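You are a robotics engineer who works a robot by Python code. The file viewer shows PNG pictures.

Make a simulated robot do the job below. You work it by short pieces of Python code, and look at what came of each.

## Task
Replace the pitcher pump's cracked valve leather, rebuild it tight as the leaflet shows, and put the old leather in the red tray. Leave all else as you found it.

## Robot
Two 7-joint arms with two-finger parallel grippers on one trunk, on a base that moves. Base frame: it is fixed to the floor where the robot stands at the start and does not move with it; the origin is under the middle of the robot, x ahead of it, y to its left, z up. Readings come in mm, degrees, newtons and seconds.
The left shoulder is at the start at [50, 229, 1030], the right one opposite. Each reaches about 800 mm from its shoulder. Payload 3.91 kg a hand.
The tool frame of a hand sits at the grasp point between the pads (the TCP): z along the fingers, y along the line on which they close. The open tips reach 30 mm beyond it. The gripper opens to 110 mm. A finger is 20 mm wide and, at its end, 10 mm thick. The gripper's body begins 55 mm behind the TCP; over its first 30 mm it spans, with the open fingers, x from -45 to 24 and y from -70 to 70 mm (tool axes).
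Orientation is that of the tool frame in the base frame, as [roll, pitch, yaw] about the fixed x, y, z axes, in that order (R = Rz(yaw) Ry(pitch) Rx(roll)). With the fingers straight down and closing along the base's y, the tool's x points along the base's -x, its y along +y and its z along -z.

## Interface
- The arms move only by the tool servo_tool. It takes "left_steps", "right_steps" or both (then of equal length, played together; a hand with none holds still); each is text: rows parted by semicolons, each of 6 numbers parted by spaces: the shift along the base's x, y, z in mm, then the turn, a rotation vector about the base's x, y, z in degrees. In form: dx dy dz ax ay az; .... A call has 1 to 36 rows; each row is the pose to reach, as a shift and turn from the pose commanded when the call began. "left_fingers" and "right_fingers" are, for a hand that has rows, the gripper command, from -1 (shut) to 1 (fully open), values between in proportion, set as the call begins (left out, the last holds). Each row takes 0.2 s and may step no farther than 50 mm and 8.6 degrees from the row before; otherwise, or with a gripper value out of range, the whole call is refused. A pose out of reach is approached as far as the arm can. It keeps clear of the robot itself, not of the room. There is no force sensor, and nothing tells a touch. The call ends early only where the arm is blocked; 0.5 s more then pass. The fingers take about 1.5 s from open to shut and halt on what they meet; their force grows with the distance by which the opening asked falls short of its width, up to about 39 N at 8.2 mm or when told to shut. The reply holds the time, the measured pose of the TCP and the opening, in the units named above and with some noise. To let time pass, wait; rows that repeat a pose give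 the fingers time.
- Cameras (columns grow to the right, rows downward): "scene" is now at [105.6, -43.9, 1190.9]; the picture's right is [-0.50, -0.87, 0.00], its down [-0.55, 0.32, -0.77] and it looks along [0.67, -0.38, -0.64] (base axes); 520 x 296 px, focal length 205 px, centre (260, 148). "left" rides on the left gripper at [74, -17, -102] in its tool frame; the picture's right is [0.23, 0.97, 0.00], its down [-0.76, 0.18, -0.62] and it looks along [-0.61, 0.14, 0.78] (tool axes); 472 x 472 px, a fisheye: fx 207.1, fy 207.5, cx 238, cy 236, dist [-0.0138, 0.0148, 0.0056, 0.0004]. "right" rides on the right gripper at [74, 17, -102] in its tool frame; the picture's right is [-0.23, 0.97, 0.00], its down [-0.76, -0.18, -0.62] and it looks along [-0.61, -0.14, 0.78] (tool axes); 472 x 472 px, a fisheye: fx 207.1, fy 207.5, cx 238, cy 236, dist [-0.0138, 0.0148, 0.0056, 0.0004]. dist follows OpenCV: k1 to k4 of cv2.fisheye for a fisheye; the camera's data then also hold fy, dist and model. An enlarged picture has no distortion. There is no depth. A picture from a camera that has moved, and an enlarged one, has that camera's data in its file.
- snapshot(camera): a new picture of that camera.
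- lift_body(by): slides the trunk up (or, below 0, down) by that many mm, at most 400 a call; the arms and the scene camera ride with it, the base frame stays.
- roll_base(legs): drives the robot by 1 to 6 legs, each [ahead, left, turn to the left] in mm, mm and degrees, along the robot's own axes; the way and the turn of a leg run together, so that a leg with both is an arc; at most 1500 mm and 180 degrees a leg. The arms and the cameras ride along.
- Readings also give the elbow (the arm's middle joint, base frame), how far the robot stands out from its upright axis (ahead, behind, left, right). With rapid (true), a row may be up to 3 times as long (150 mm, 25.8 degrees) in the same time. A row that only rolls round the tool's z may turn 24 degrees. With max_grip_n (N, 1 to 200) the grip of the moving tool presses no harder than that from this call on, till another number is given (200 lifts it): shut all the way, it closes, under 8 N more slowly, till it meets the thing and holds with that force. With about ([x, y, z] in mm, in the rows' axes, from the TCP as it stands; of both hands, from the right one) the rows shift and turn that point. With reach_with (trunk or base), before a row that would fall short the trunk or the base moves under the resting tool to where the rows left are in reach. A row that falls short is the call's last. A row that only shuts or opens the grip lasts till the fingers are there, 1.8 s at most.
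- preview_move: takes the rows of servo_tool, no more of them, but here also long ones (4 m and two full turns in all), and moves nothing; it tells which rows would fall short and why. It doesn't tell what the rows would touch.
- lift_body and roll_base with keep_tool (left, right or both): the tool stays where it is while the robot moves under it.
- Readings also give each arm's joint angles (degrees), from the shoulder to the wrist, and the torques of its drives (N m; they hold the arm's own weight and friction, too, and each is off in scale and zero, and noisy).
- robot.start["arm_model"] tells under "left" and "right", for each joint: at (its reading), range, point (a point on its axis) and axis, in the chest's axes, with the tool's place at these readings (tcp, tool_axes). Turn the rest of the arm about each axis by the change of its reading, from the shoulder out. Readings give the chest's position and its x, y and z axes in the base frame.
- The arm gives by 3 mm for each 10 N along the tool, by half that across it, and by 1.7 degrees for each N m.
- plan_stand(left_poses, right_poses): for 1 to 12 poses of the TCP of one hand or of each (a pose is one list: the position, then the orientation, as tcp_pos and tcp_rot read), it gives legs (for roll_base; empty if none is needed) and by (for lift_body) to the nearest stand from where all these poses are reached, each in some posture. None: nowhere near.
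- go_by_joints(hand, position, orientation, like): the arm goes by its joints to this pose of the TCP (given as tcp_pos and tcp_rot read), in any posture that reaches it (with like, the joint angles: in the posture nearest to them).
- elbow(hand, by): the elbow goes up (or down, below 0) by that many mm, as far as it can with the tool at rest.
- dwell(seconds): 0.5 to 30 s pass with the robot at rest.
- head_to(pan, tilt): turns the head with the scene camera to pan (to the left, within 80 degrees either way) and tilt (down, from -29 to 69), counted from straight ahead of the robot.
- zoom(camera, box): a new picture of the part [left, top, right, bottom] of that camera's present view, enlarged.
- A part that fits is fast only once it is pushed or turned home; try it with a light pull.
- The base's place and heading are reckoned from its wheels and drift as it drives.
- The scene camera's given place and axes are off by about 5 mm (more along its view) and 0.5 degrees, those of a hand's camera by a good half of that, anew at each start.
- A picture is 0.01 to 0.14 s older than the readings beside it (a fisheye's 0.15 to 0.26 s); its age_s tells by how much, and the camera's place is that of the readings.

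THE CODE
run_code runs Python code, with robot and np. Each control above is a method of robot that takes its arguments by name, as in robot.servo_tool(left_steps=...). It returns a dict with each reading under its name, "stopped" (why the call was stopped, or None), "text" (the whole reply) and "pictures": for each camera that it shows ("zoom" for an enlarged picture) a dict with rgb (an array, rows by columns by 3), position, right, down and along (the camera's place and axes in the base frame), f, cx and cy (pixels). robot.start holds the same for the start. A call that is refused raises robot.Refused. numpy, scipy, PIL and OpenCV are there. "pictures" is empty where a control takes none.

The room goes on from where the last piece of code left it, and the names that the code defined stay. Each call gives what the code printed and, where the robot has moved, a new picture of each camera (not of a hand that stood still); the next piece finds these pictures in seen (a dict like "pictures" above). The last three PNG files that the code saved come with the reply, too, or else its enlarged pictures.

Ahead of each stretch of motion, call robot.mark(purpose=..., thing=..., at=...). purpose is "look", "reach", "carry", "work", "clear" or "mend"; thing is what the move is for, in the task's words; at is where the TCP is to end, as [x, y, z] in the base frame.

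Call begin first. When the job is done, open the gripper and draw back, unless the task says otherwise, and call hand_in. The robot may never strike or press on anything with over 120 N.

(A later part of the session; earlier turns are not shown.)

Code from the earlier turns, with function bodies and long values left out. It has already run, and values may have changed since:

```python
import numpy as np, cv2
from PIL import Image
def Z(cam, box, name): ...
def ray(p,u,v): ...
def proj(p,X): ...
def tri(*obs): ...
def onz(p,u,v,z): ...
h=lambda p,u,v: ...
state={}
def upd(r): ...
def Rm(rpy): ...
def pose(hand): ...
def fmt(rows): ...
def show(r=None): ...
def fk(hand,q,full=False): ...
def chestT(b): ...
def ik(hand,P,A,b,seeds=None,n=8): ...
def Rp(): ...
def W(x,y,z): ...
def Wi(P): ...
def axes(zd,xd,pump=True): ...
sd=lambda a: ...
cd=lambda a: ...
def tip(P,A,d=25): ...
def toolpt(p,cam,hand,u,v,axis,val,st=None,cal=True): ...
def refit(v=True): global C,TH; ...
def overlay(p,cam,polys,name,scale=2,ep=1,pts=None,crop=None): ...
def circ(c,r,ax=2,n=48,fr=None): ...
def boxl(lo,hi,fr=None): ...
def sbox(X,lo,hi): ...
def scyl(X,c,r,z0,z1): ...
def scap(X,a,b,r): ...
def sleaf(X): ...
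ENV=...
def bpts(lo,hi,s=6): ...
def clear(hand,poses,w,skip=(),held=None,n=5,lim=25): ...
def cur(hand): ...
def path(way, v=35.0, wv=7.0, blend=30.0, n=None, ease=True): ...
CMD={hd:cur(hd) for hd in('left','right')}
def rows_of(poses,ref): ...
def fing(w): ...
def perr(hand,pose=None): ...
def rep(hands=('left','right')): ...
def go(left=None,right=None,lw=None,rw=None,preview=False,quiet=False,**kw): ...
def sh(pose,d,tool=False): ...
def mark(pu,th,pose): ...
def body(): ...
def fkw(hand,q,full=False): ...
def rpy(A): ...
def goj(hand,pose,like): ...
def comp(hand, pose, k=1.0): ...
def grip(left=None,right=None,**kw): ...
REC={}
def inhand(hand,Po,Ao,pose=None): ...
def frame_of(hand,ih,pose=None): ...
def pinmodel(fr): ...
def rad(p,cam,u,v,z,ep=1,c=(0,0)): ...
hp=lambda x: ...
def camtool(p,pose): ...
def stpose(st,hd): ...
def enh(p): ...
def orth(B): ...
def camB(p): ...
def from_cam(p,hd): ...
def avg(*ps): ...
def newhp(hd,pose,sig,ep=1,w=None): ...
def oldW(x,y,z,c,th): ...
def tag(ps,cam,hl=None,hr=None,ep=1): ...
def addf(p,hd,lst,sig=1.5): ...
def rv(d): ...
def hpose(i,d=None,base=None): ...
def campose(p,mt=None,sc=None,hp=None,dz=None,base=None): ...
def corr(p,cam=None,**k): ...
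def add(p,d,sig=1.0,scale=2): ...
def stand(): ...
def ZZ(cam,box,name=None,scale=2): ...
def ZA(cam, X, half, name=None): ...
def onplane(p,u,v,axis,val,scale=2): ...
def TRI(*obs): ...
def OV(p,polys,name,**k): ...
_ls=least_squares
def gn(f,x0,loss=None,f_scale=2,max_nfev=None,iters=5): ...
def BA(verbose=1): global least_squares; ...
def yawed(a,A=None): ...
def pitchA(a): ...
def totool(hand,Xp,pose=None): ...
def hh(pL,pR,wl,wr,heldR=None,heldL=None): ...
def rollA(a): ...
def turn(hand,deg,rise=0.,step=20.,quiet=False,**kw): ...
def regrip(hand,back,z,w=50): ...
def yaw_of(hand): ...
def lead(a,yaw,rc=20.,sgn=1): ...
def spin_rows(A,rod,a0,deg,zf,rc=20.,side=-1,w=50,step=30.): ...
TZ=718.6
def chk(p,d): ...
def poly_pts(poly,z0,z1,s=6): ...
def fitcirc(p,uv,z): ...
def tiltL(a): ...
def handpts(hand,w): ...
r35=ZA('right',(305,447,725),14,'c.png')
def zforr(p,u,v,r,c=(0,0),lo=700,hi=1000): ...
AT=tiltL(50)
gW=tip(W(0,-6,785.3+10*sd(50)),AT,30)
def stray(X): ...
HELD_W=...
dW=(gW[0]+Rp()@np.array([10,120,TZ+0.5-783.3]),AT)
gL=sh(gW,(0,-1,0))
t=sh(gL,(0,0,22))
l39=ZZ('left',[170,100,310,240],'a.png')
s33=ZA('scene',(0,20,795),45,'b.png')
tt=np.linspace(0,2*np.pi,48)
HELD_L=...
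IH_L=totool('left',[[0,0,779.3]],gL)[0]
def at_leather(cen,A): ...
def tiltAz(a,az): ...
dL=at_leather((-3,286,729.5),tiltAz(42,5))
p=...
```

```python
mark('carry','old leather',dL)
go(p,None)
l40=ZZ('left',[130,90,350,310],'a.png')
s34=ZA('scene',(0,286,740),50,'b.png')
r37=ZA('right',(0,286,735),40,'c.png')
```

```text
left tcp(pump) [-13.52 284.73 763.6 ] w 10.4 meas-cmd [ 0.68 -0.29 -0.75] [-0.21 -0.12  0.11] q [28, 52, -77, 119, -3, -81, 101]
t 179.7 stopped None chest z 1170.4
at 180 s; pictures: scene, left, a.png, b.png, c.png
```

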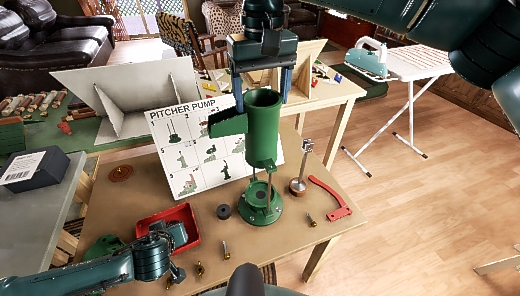

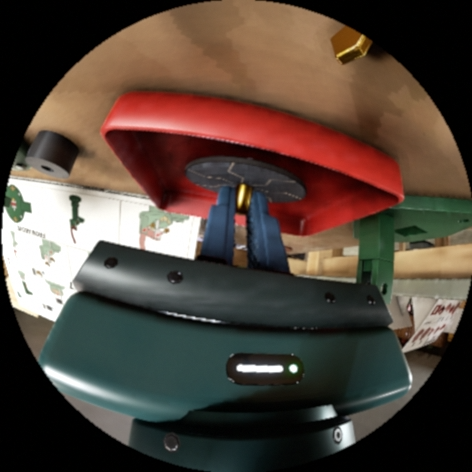

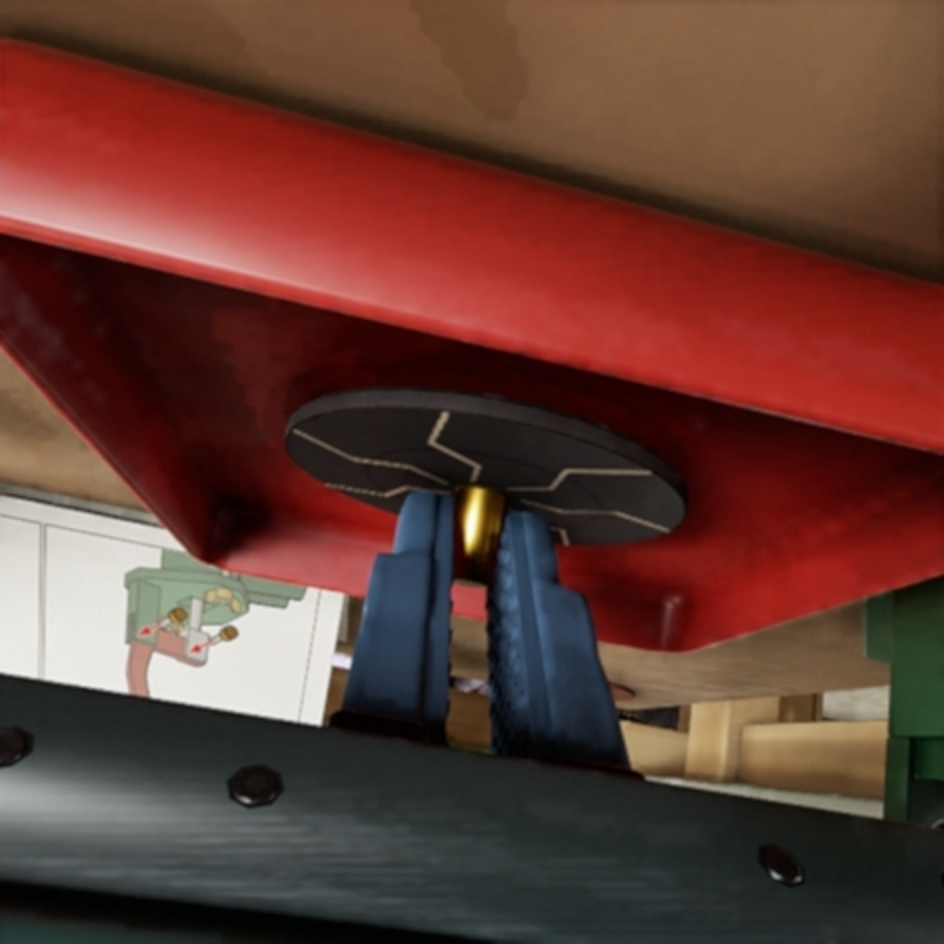

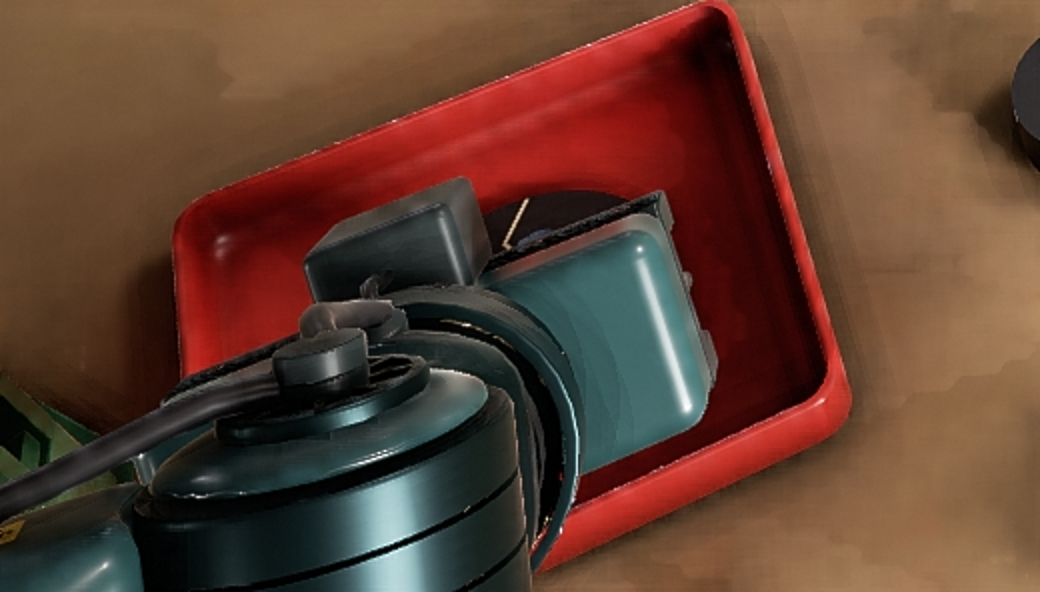

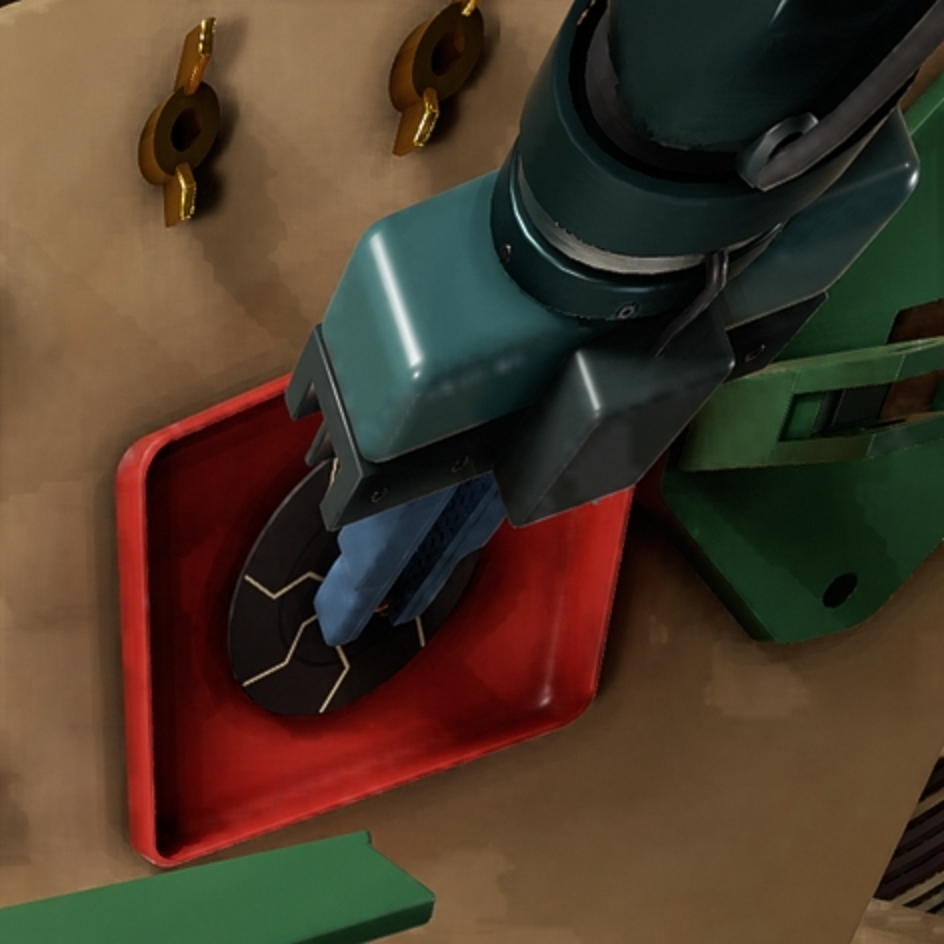

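```python
mark('clear','old leather',dL)
grip(30,None,quiet=True)
AN=tiltAz(50,7)
gNL=at_leather((308,451.5,717.8),AN)
p=path([CMD['left'],sh(CMD['left'],(-8,0,90)),at_leather((90,385,860),tiltAz(47,7)),sh(gNL,(-50,-6,70)),sh(gNL,(-22,-3,20))],blend=25,v=40)
print(len(p),clear('left',p+[gNL],30,n=10,lim=45))
go(p+[gNL],None,preview=True)
o=ik('left',*gNL,body(),seeds=[np.array(state['left_joint angles'])])[0]; print(o,[Wi(x) for x in fkw('left',o[3],True)[2][3:6]])
```

```text
15 [('finger/table', 5.2, 15), ('body/grey', 19.3, 15), ('cam/table', 21.2, 15), ('finger/tray', 25.7, 0), ('cam/nut2', 43.3, 0)]
16 rows: every row is in reach
(np.False_, np.float64(-46.8158214742855), np.float64(0.0006104427514969947), array([ 42.7,  42.2, -57.7,  48.8,  18.3, -27.9,  62.1])) [array([-114. ,  506.9, 1000.4]), array([-28.1, 495.3, 954.5]), array([147.7, 431.8, 872.9])]
at 181 s; pictures: scene, left
```

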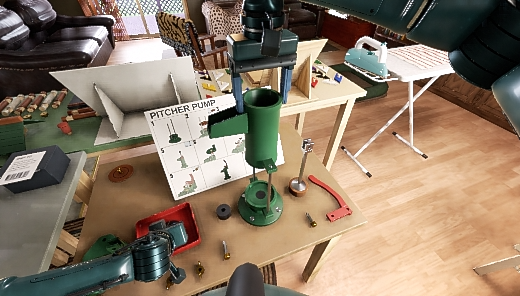

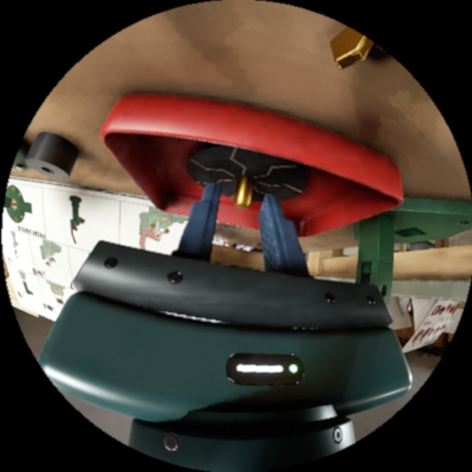

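```python
mark('reach','new leather',gNL)
go(p,None)
l41=ZA('left',(308,451.5,730),65,'a.png')
s35=ZA('scene',(300,451,735),30,'b.png')
r38=ZA('right',(305,449,730),16,'c.png')
```

```text
left tcp(pump) [271.09 446.75 770.8 ] w 30.3 meas-cmd [0.95 0.2  0.06] [-0.13 -0.02  0.16] q [45, 50, -67, 62, 17, -33, 74]
t 184.3 stopped None chest z 1170.7
at 184 s; pictures: scene, left, a.png, b.png, c.png
```

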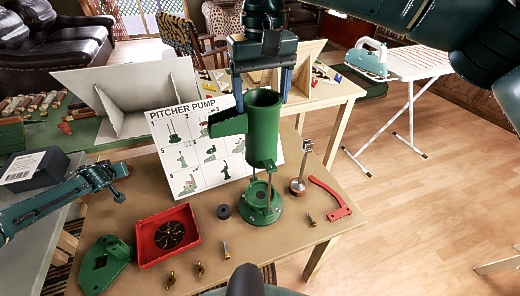

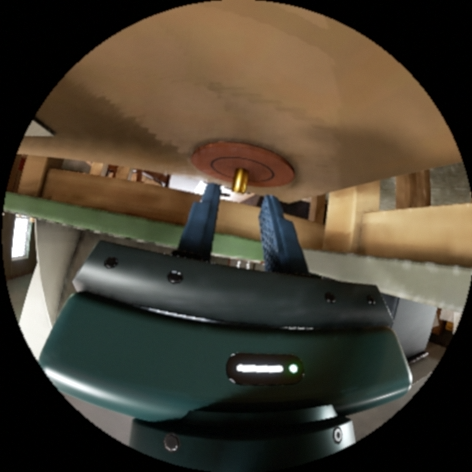

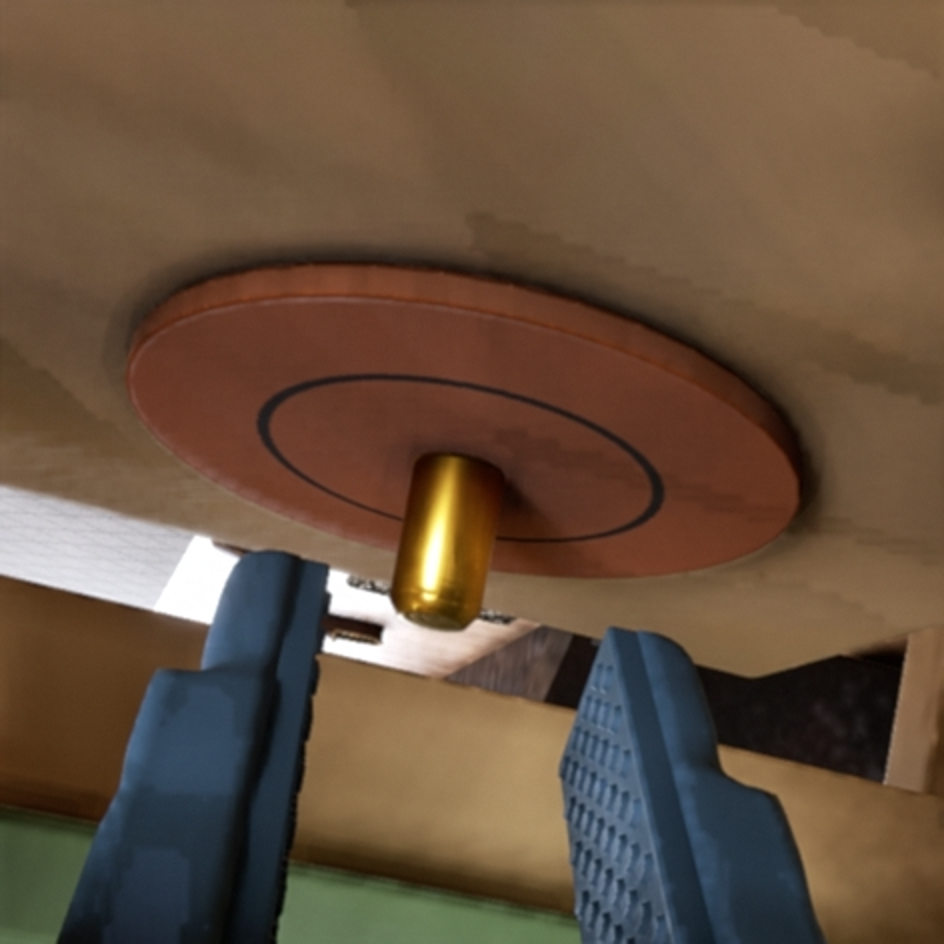

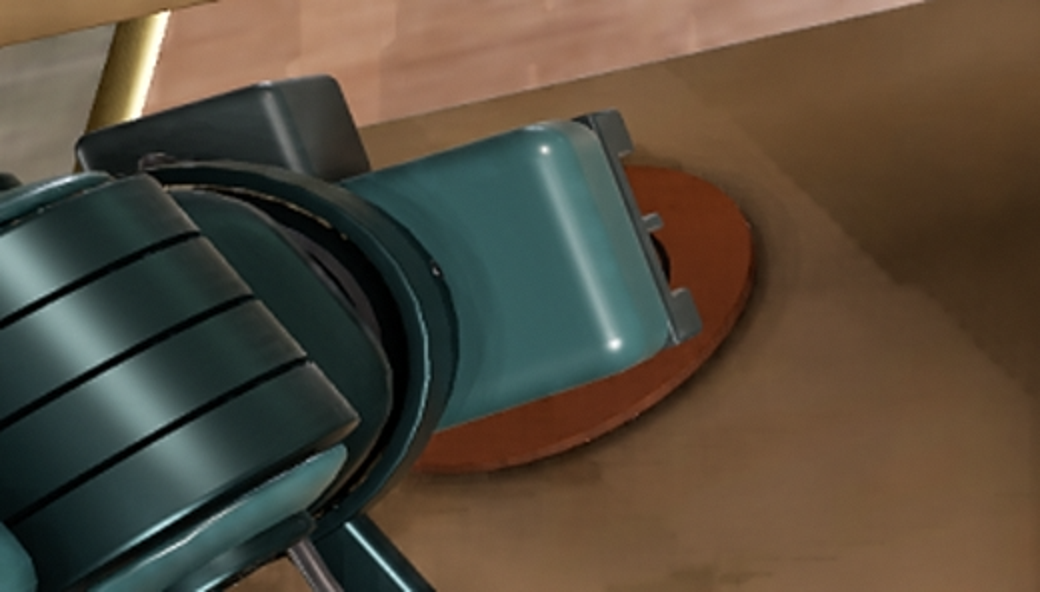

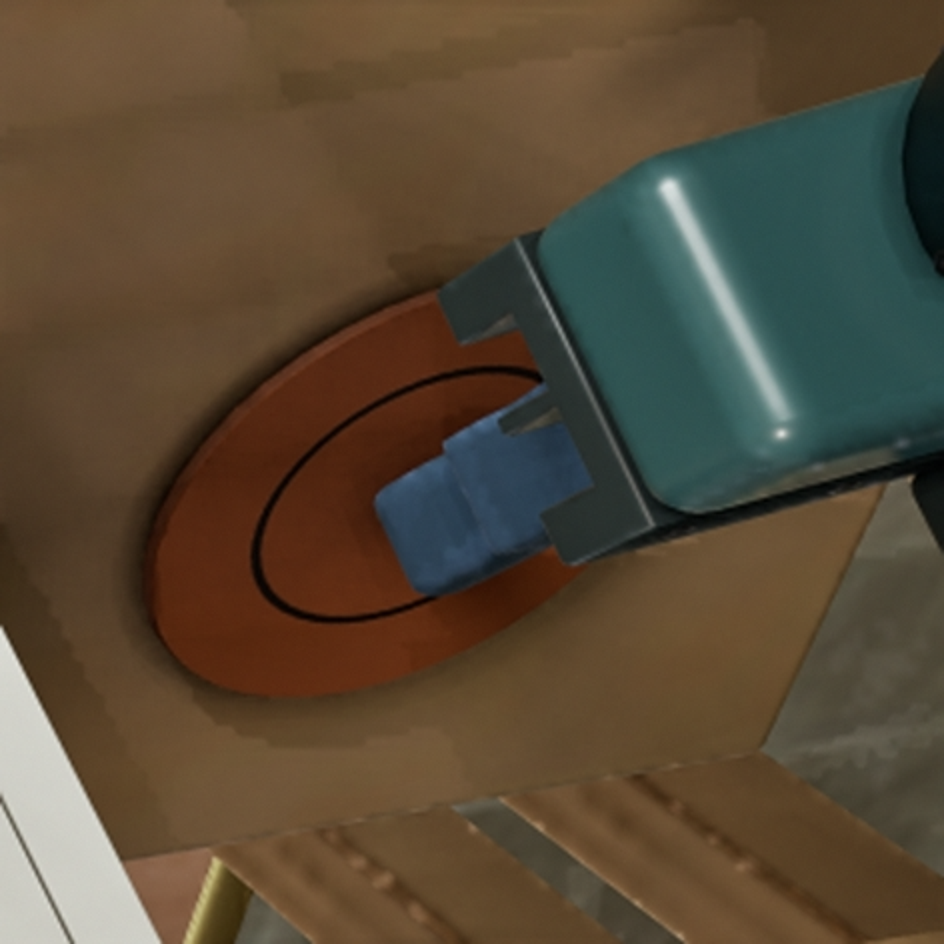

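```python
eo=[(152,556),(215,505),(330,494),(480,512),(640,556),(780,620),(848,682),(790,722),(660,734),(220,631)]
for z in(804,805,806,807): print('old',z,fitcirc(l39,eo,z),fitcirc(s33,[(583,398),(742,265),(570,132),(455,345),(709,345)],z))
en=[(128,372),(190,312),(330,295),(500,316),(660,367),(770,440),(799,497),(745,553),(600,577),(300,520),(185,450)]
ri=[(263,425),(380,377),(530,400),(657,492),(560,540),(340,497)]
for z in(720,721,722,723): print('new',z,fitcirc(l41,en,z),fitcirc(l41,ri,z))
print('stud top',TRI((l41,436,617),(r35,546,549)))
```

```text
old 804 (array([-0.2, -6. ]), np.float64(43.4), 1.02) (array([0.3, 1.2]), np.float64(42.12), 0.09)
old 805 (array([-0.6, -2.5]), np.float64(42.35), 1.0) (array([-0.4,  1.4]), np.float64(42.04), 0.09)
old 806 (array([-1.,  1.]), np.float64(41.29), 0.97) (array([-1. ,  1.7]), np.float64(41.96), 0.09)
old 807 (array([-1.5,  4.5]), np.float64(40.24), 0.95) (array([-1.7,  1.9]), np.float64(41.88), 0.09)
new 720 (array([314.1, 451.1]), np.float64(43.64), 0.64) (array([314.9, 450.9]), np.float64(26.66), 0.09)
new 721 (array([311.4, 450.5]), np.float64(42.93), 0.63) (array([312.2, 450.3]), np.float64(26.23), 0.09)
new 722 (array([308.7, 449.9]), np.float64(42.22), 0.62) (array([309.5, 449.7]), np.float64(25.8), 0.09)
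new 723 (array([306.1, 449.3]), np.float64(41.52), 0.61) (array([306.9, 449.1]), np.float64(25.36), 0.09)
stud top (array([307.7, 450.6, 742.8]), [1.2, 1.2])
at 184 s; pictures: none, as the robot has not moved
```

```python
gNL=at_leather((308.3,449.9,718.3),AN)
go(path([CMD['left'],gNL],n=5),None,quiet=True)
grip(0,None)
l42=ZZ('left',[170,100,310,240],'a.png')
def lscore(p): return p['rgb']
bl=(0.5*l42['rgb'].astype(float)+0.5*l39['rgb']).astype(np.uint8); Image.fromarray(bl).resize((944,944),Image.BICUBIC).save('b.png')
```

```text
left tcp(pump) [291.55 447.53 751.8 ] w 10.4 meas-cmd [-0.88 -0.42  0.56] [-0.01  0.1   0.21] q [47, 43, -68, 48, 20, -27, 69]
t 186.4 stopped None chest z 1170.7
at 186 s; pictures: scene, left, a.png, b.png
```

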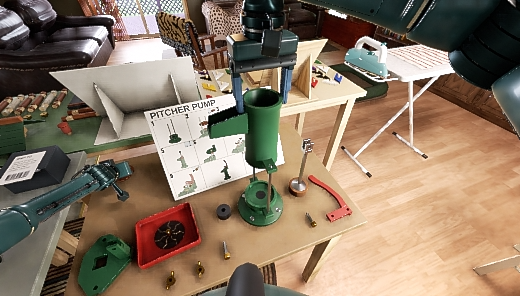

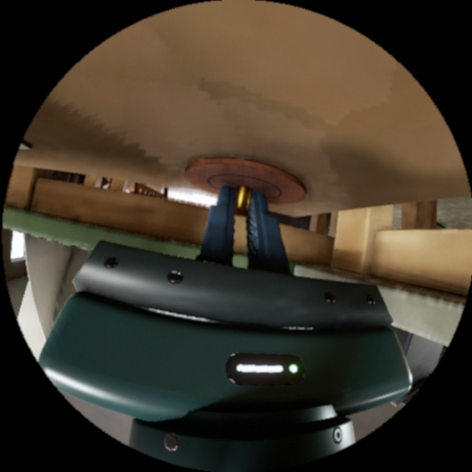

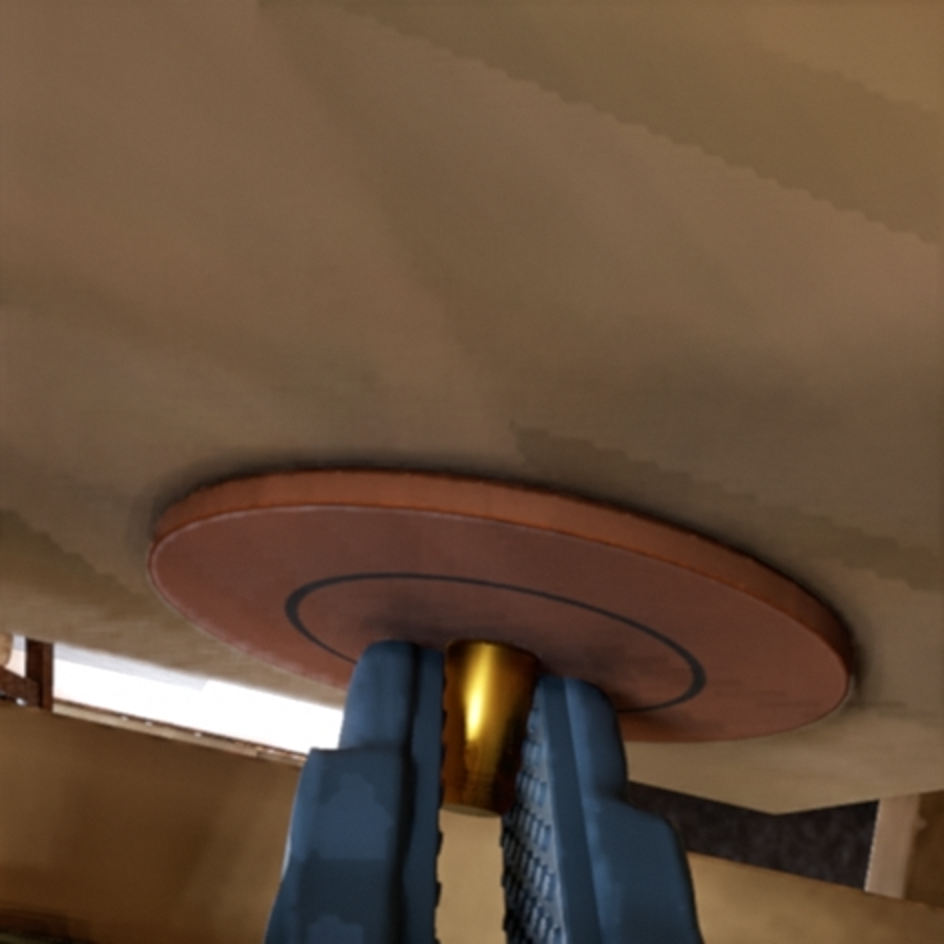

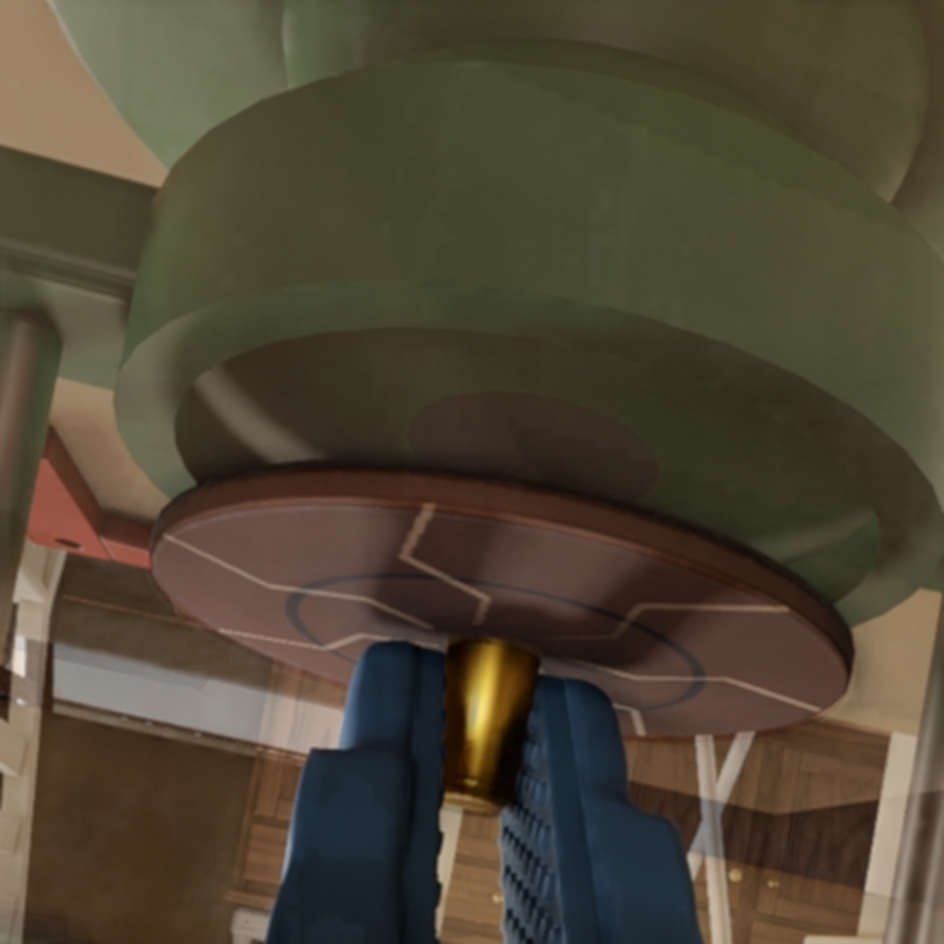

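```python
hov=sh(gL,(0,0,15))
p=path([CMD['left'],sh(CMD['left'],(-15,-2,60)),at_leather((70,405,850),tiltAz(50,-15)),at_leather((5,250,830),tiltAz(50,-70)),sh(gL,(0,100,26)),sh(gL,(0,0,24)),hov],blend=14,v=42,wv=7.5)
print(len(p),clear('left',p,11,held=HELD_L,n=10,lim=45))
go(p+[gL],None,preview=True)
```

```text
23 [('held/cup', 6.6, 22), ('held/table', 13.7, 0), ('held/ears', 15.5, 22), ('held/rods', 16.3, 22), ('finger/table', 19.7, 0), ('finger/cup', 21.0, 22), ('body/grey', 22.9, 0), ('body/barrel', 28.3, 21), ('cam/table', 35.7, 0), ('finger/rods', 36.9, 22)]
24 rows: every row is in reach
at 186 s; pictures: scene
```

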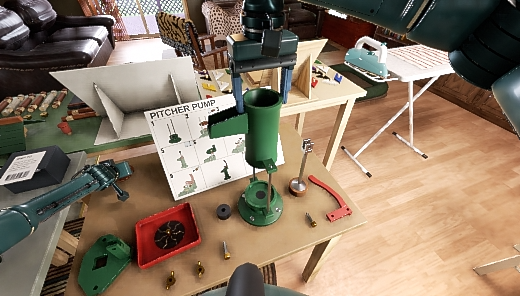

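```python
mark('carry','new leather',gL)
go(p,None)
l43=ZZ('left',[170,100,310,240],'a.png')
s36=ZA('scene',(0,20,795),45,'b.png')
```

```text
left tcp(pump) [ -0.47  14.43 826.5 ] w 10.5 meas-cmd [-0.47 -1.55 -0.74] [-0.1   0.32  0.33] q [60, 32, -89, 91, 81, -27, -21]
t 191.5 stopped None chest z 1170.1
at 191 s; pictures: scene, left, a.png, b.png
```

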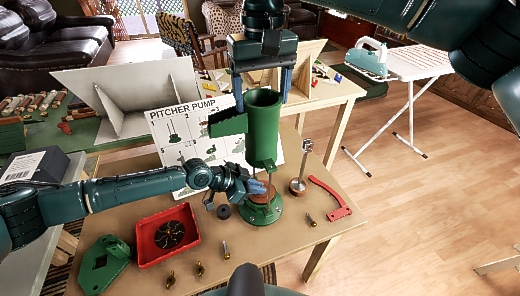

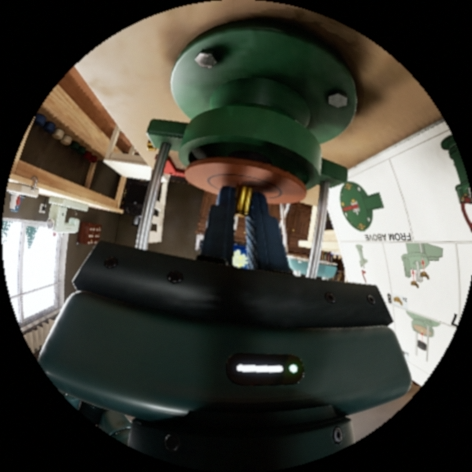

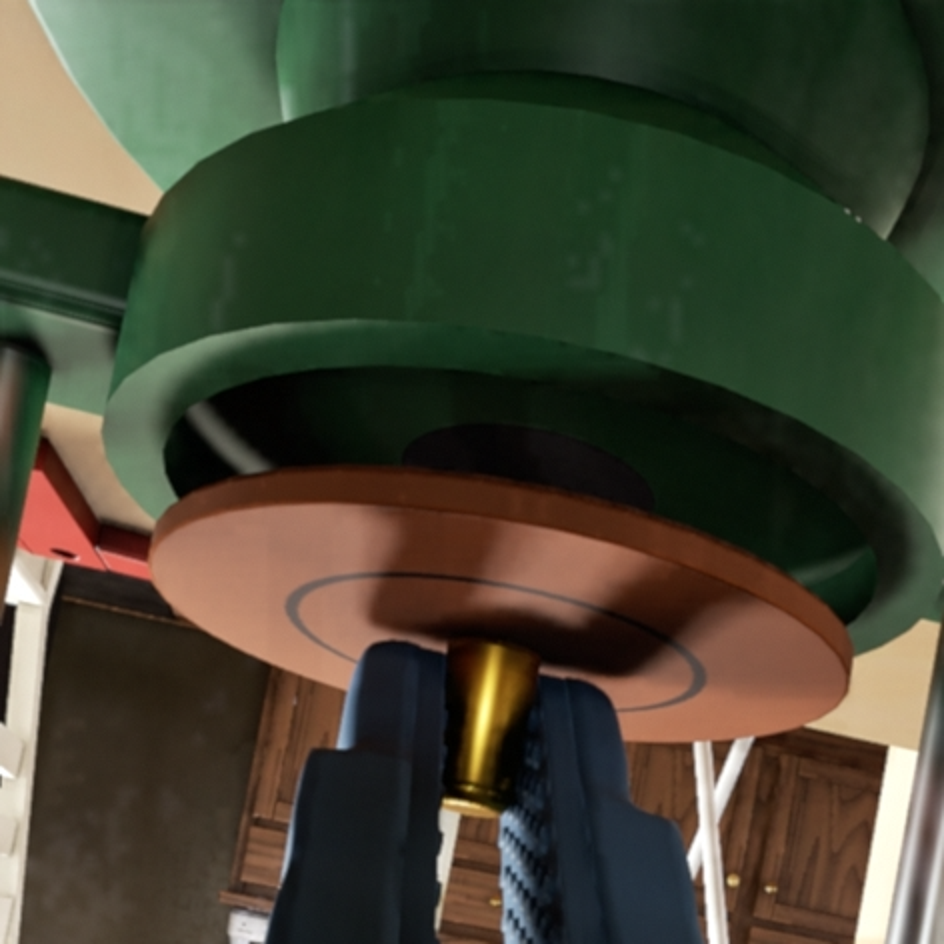

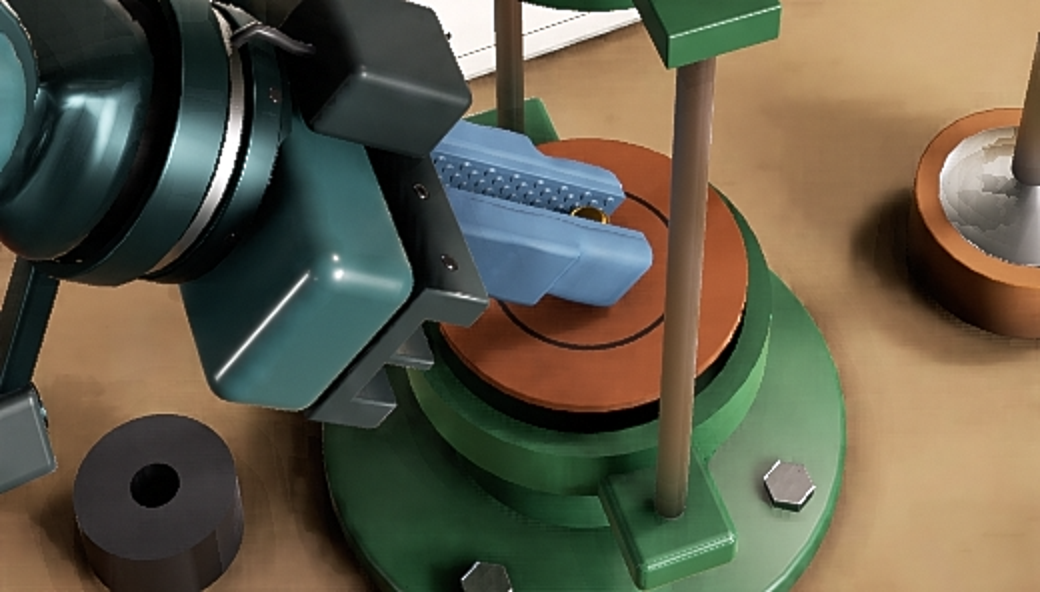

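```python
for z in(798.5,799.3,800): print(z,'leather',fitcirc(s36,[(600,409),(748,280),(600,138),(470,368),(715,358),(530,398)],z),fitcirc(s36,[(585,348),(510,315),(655,325),(640,200)],z))
print('cup in s36',fitcirc(s36,[(590,456),(772,300),(430,385),(740,392),(500,438)],787.7),fitcirc(s36,[(590,433),(520,417),(712,372)],787.7),'bolt',onplane(s36,790,484,2,734.7),onplane(s33,788,486,2,734.7))
def cupfit(p,outer,inner):
    # camera shift that puts the picked rim points on the known rim circles
    def f(d):
        r=[]
        for uv,R in((outer,50.1),(inner,43.15)):
            for u,v in uv:
                o,dd=ray(campose(p),(u+.5)/2-.5,(v+.5)/2-.5); o=Wi(o)+d; dd=Rp().T@dd
                X=o+dd*(787.7-o[2])/dd[2]; r.append(np.hypot(X[0],X[1])-R)
        return r
    s=_ls(f,np.zeros(3)); return s.x.round(2),np.round(np.std(s.fun),2)
print('hand offset old',cupfit(l39,[(115,405),(160,330),(330,283),(520,295),(760,360),(920,490),(900,595)],[(176,430),(230,360),(400,329),(600,350),(800,435),(880,535)]))
print('hand offset new',cupfit(l43,[(103,430),(160,355),(350,319),(540,336),(760,410),(930,545),(900,632)],[(165,455),(230,388),(380,367),(600,391),(800,475),(876,565)]))
```

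```text
798.5 leather (array([ 0.3, -0.1]), np.float64(42.97), 0.29) (array([ 0.7, -0.4]), np.float64(25.61), 0.0)
799.3 leather (array([-0.3,  0.1]), np.float64(42.91), 0.29) (array([ 0.2, -0.2]), np.float64(25.57), 0.0)
800 leather (array([-0.7,  0.2]), np.float64(42.85), 0.29) (array([-0.3, -0. ]), np.float64(25.54), 0.0)
cup in s36 (array([ 0.2, -0.1]), np.float64(50.05), 0.28) (array([-5.5,  1.2]), np.float64(37.45), 0.0) bolt [-44.6 -43.7 734.7] [-44.4 -43.3 734.7]
hand offset old (array([-0.1,  2.5, -1.3]), np.float64(0.4))
hand offset new (array([0.2, 0.1, 0.8]), np.float64(0.45))
at 191 s; pictures: none, as the robot has not moved
```

```python
t=sh(gL,(0,0,-2.0)); tq0=np.array(state['left_joint torques'])
go(path([CMD['left'],t],n=6),None)
print(np.array(state['left_joint torques'])-tq0)
l44=ZZ('left',[170,130,310,270],'a.png')
s37=ZA('scene',(0,20,795),45,'b.png')
```

```text
left tcp(pump) [  0.49  16.37 812.2 ] w 10.5 meas-cmd [0.49 0.39 1.96] [-0.2   0.26  0.41] q [58, 31, -89, 89, 82, -26, -24]
t 192.8 stopped None chest z 1170.1
[-0.8  0.8 -1.  -1.  -0.2 -0.4  0.1]
at 193 s; pictures: scene, left, a.png, b.png
```

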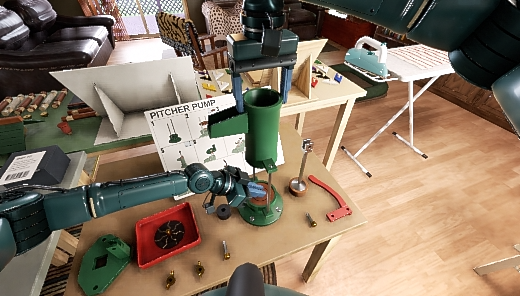

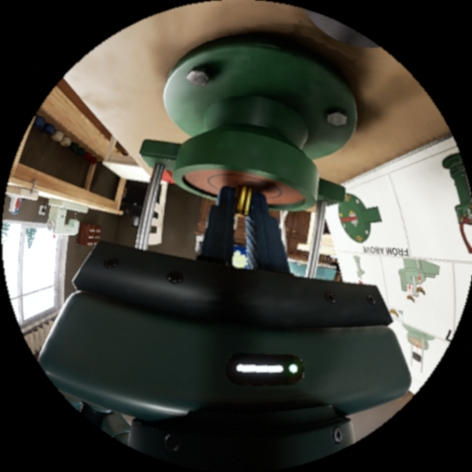

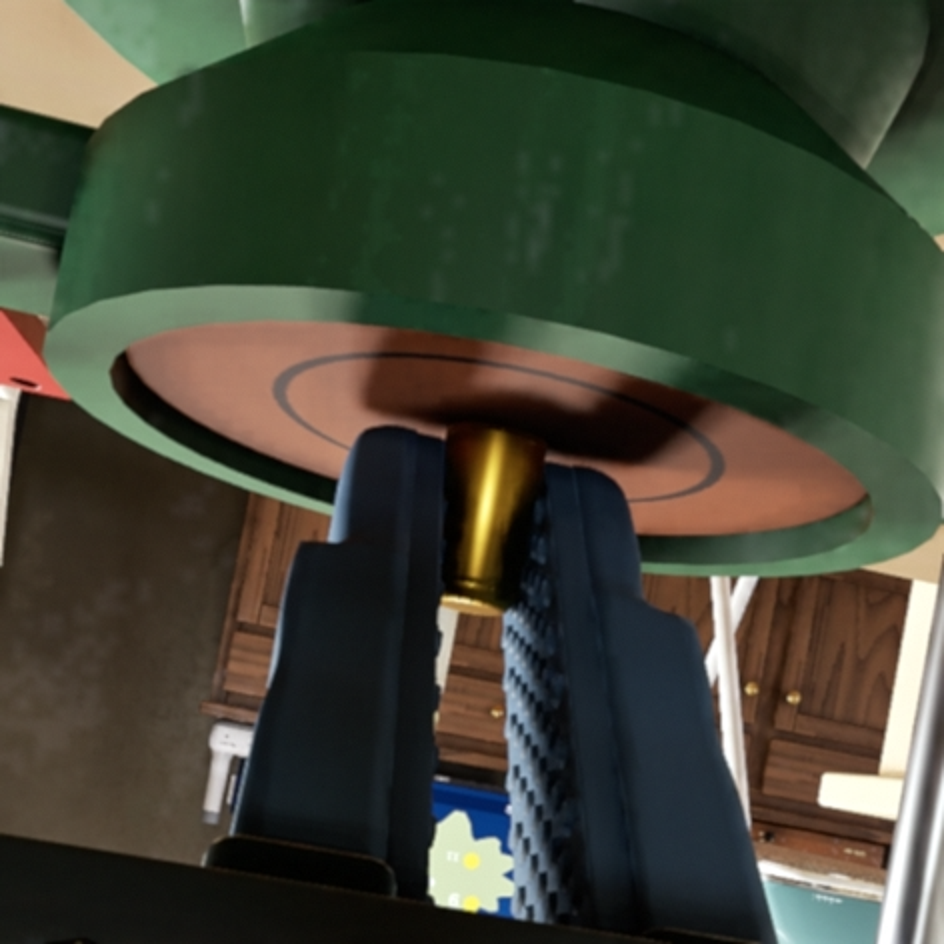

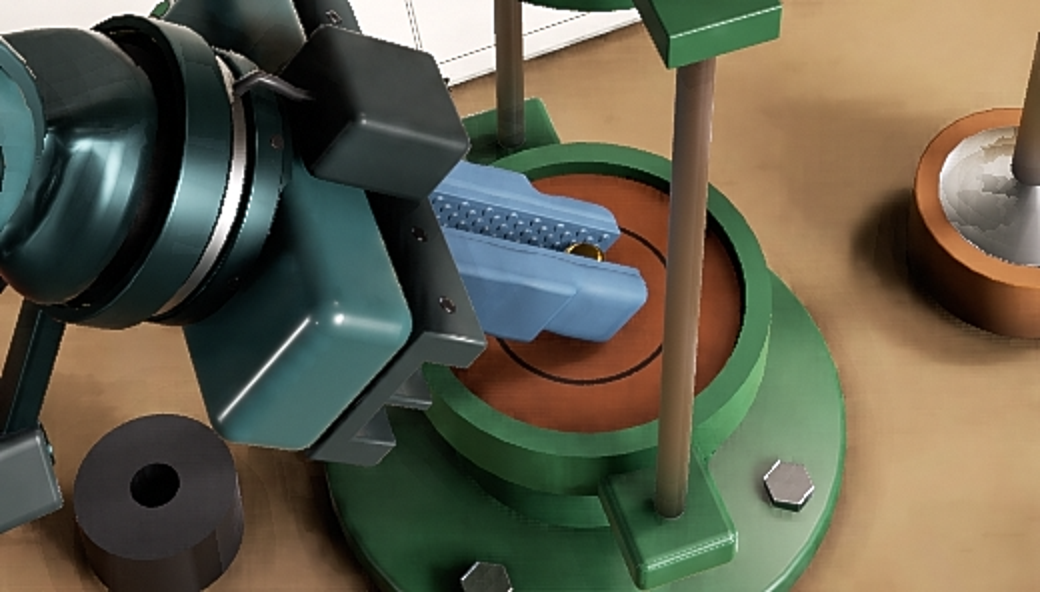

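```python
import inspect
print({k:(np.round(Wi(v[0]),1)) for k,v in CMD.items()})
print(list(REC.keys()))
print(list(ENV.keys()))
```

```text
{'left': array([  0. ,  16. , 810.2]), 'right': array([  -1.2,   -1. , 1131. ])}
['pinA_in', 'pinB_in', 'pinA_down', 'pinB_down', 'handle_in', 'handle_down', 'nut1_down', 'nut2_down', 'cap_in', 'cap_imgs', 'cap_down', 'plunger_in', 'plunger_down', 'barrel_in', 'weight_in', 'weight_down', 'leather_in']
['table', 'leaflet', 'tray', 'flange', 'cup', 'rods', 'barrel', 'spout', 'pinB', 'pinA', 'nut1', 'nut2', 'handleT', 'grey', 'capT', 'plungerT', 'lugs', 'ears', 'weightT']
at 193 s; pictures: none, as the robot has not moved
```

```python
def desc(pose):
    P,A=pose; B=Rp().T@A
    return 'P %s  x %s y %s z %s'%(np.round(Wi(P),1),np.round(B[:,0],2),np.round(B[:,1],2),np.round(B[:,2],2))
for k,v in REC.items():
    if k=='cap_imgs': continue
    try: print(k,desc(v))
    except Exception as e: print(k,type(v),v)
for n in ['gL','gW','dW','waitL','gBr','gP','gC','dC','gH','dH','gA','gB','dA','dB','watch']:
    print(n,desc(globals()[n]))
print('L',desc(CMD['left'])); print('R',desc(CMD['right']))
for c in ['scene','left','right']:
    p=robot.snapshot(camera=c)['pictures'][c]; Image.fromarray(p['rgb']).resize((p['rgb'].shape[1]*2,p['rgb'].shape[0]*2),Image.BICUBIC).save(c+'.png')
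```

```text
pinA_in P [ -24.3   16.4 1041. ]  x [-1. -0. -0.] y [ 0.   0.7 -0.7] z [ 0.  -0.7 -0.7]
pinB_in P [ -22.7  -80.9 1034.5]  x [-1. -0.  0.] y [0.  0.4 0.9] z [-0.   0.9 -0.4]
pinA_down P [-130.8  140.9  749.4]  x [-1. -0. -0.] y [-0.  1.  0.] z [ 0.  0. -1.]
pinB_down P [-130.  -131.   750.8]  x [-1.  0. -0.] y [0. 1. 0.] z [ 0. -0. -1.]
handle_in P [ -26.3  -61.9 1072. ]  x [-0. -0. -1.] y [-0.  1.  0.] z [ 1.  0. -0.]
handle_down P [ -70.  -258.   749.6]  x [-1. -0.  0.] y [-0.  1.  0.] z [ 0.  0. -1.]
nut1_down P [-130.   215.   749.7]  x [-1.   0.2  0. ] y [0.2 1.  0. ] z [ 0.  0. -1.]
nut2_down P [-128.   288.   749.9]  x [-0.9  0.5  0. ] y [0.5 0.9 0. ] z [ 0.  0. -1.]
cap_in P [  -0.  -60. 1026.]  x [-1. -0.  0.] y [0. 1. 0.] z [ 0.  0. -1.]
cap_down P [-20.  401.  791.6]  x [-1. -0.  0.] y [0. 1. 0.] z [ 0.  0. -1.]
plunger_in P [  -0.2   -0.7 1033. ]  x [-1. -0.  0.] y [0. 1. 0.] z [ 0.  0. -1.]
plunger_down P [  10.  -145.   944.4]  x [-1. -0.  0.] y [0. 1. 0.] z [ 0.  0. -1.]
barrel_in P [ -1.2  -1.  965. ]  x [-1. -0.  0.] y [0. 1. 0.] z [ 0.  0. -1.]
weight_in P [  0.   17.  812.2]  x [ 0.   0.6 -0.8] y [ 1.  0. -0.] z [ 0.  -0.8 -0.6]
weight_down P [ 10. 137. 748.]  x [ 0.   0.6 -0.8] y [ 1.  0. -0.] z [ 0.  -0.8 -0.6]
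leather_in P [  0.   16.  812.2]  x [-0.   0.6 -0.8] y [ 1. -0. -0.] z [-0.  -0.8 -0.6]
gL P [  0.   16.  812.2]  x [-0.   0.6 -0.8] y [1. 0. 0.] z [ 0.  -0.8 -0.6]
gW P [  0.   17.  812.2]  x [-0.   0.6 -0.8] y [1. 0. 0.] z [ 0.  -0.8 -0.6]
dW P [ 10. 137. 748.]  x [-0.   0.6 -0.8] y [1. 0. 0.] z [ 0.  -0.8 -0.6]
waitL P [  0.  236.2 901.2]  x [-0.   0.7 -0.7] y [1. 0. 0.] z [ 0.  -0.7 -0.7]
gBr P [ -1.2  -1.  965. ]  x [-1. -0.  0.] y [0. 1. 0.] z [ 0.  0. -1.]
gP P [  -0.2   -0.7 1033. ]  x [-1. -0.  0.] y [0. 1. 0.] z [ 0.  0. -1.]
gC P [  -0.  -60. 1026.]  x [-1. -0.  0.] y [0. 1. 0.] z [ 0.  0. -1.]
dC P [-20.  401.  791.6]  x [-1. -0.  0.] y [0. 1. 0.] z [ 0.  0. -1.]
gH P [ -26.3  -61.9 1072. ]  x [-0. -0. -1.] y [-0.  1.  0.] z [ 1.  0. -0.]
dH P [ -70.  -258.   749.6]  x [-1. -0.  0.] y [-0.  1.  0.] z [ 0.  0. -1.]
gA P [ -23.7   18.  1042.2]  x [-1. -0.  0.] y [-0.   0.7 -0.7] z [ 0.  -0.7 -0.7]
gB P [ -23.5  -80.8 1035. ]  x [-1. -0.  0.] y [-0.   0.4  0.9] z [-0.   0.9 -0.4]
dA P [-130.5  139.9  749.3]  x [-1. -0.  0.] y [-0.  1.  0.] z [ 0.  0. -1.]
dB P [-130.  -130.1  749.7]  x [-1. -0.  0.] y [-0.  1.  0.] z [ 0.  0. -1.]
watch P [   0.  -177.2  967.7]  x [-1. -0.  0.] y [-0.   0.4  0.9] z [ 0.   0.9 -0.4]
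L P [  0.   16.  810.2]  x [ 0.   0.6 -0.8] y [ 1.  0. -0.] z [ 0.  -0.8 -0.6]
R P [  -1.2   -1.  1131. ]  x [-1. -0.  0.] y [0. 1. 0.] z [ 0.  0. -1.]
at 193 s; pictures: scene.png, left.png, right.png
```

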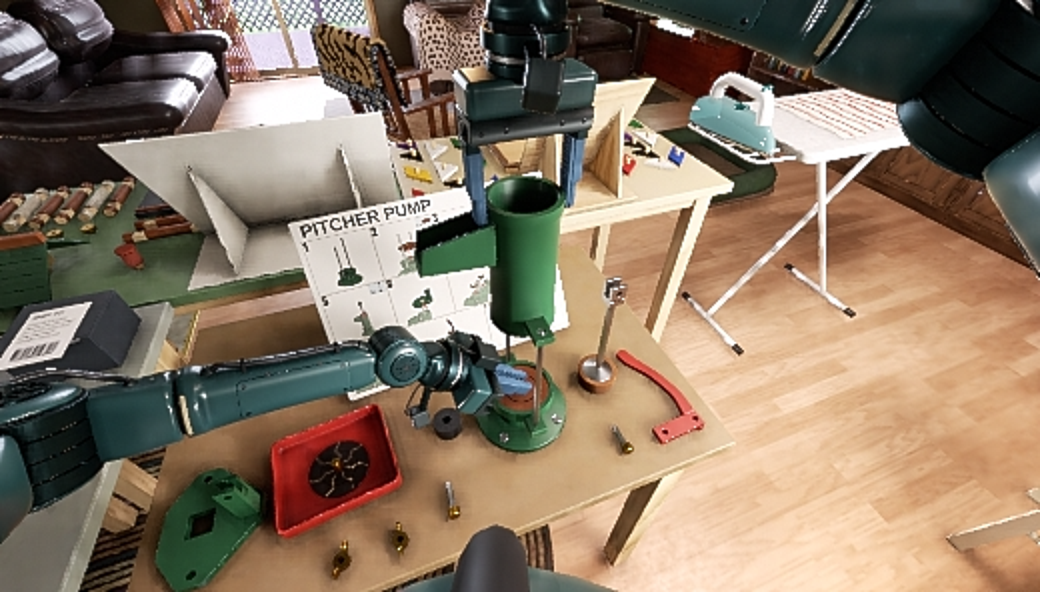

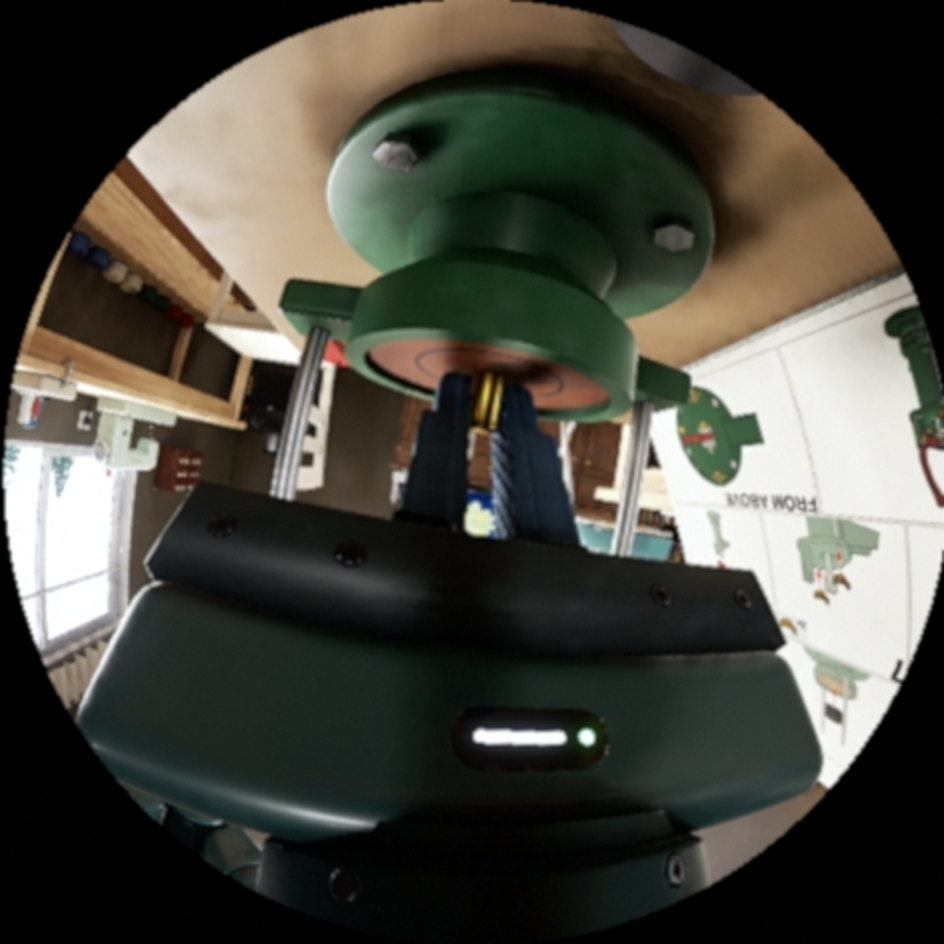

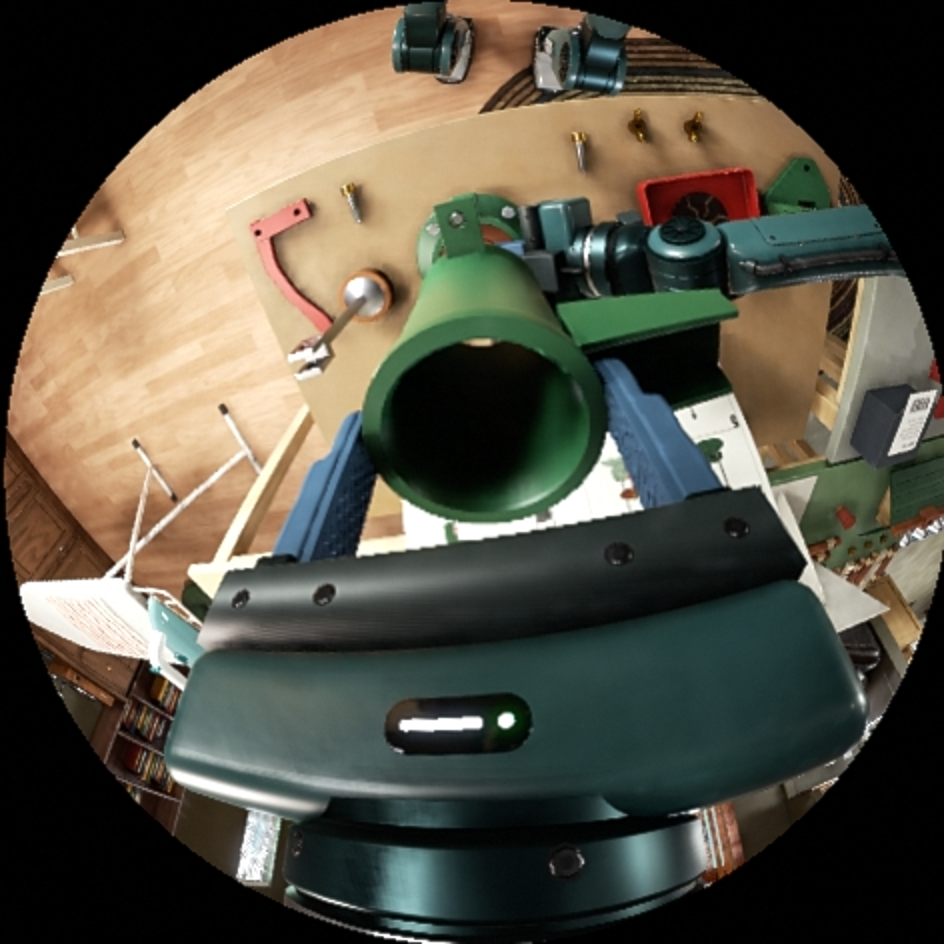

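```python
ENV['stud']=lambda X:scyl(X,(0,0),6,783,803.5)
p0=sh(gL,(0,0,-0.5))
way=[p0, sh(gL,(0,45,16)), sh(dW,(0,-4,76)), sh(dW,(0,0,30)), dW]
pL=path(way,v=32,blend=18)
print(len(pL)); print([np.round(Wi(p[0])).tolist() for p in pL])
dense=path(way,v=4,blend=18,ease=False)
print(clear('left',dense[:20],30,n=8)); print(clear('left',dense[8:],56,n=8))
go(left=pL,preview=True)
z=ZA('scene',(10,120,735),22,'a.png')
print(HELD_W.min(0),HELD_W.max(0))
```

```text
9
[[-0.0, 25.0, 815.0], [0.0, 45.0, 822.0], [2.0, 72.0, 827.0], [5.0, 100.0, 826.0], [9.0, 126.0, 822.0], [10.0, 135.0, 801.0], [10.0, 137.0, 773.0], [10.0, 137.0, 755.0], [10.0, 137.0, 748.0]]
[('finger/cup', 6.9, 0), ('finger/stud', 9.0, 2), ('finger/ears', 23.8, 0)]
[('finger/table', 2.5, 41), ('finger/weightT', 6.0, 39), ('finger/cup', 9.1, 0), ('cam/tray', 14.5, 41), ('body/tray', 16.8, 41), ('cam/table', 18.5, 41)]
9 rows: every row is in reach
[-21.4 -21.9  -0.8] [25.4 22.  48.4]
at 193 s; pictures: scene, a.png
```

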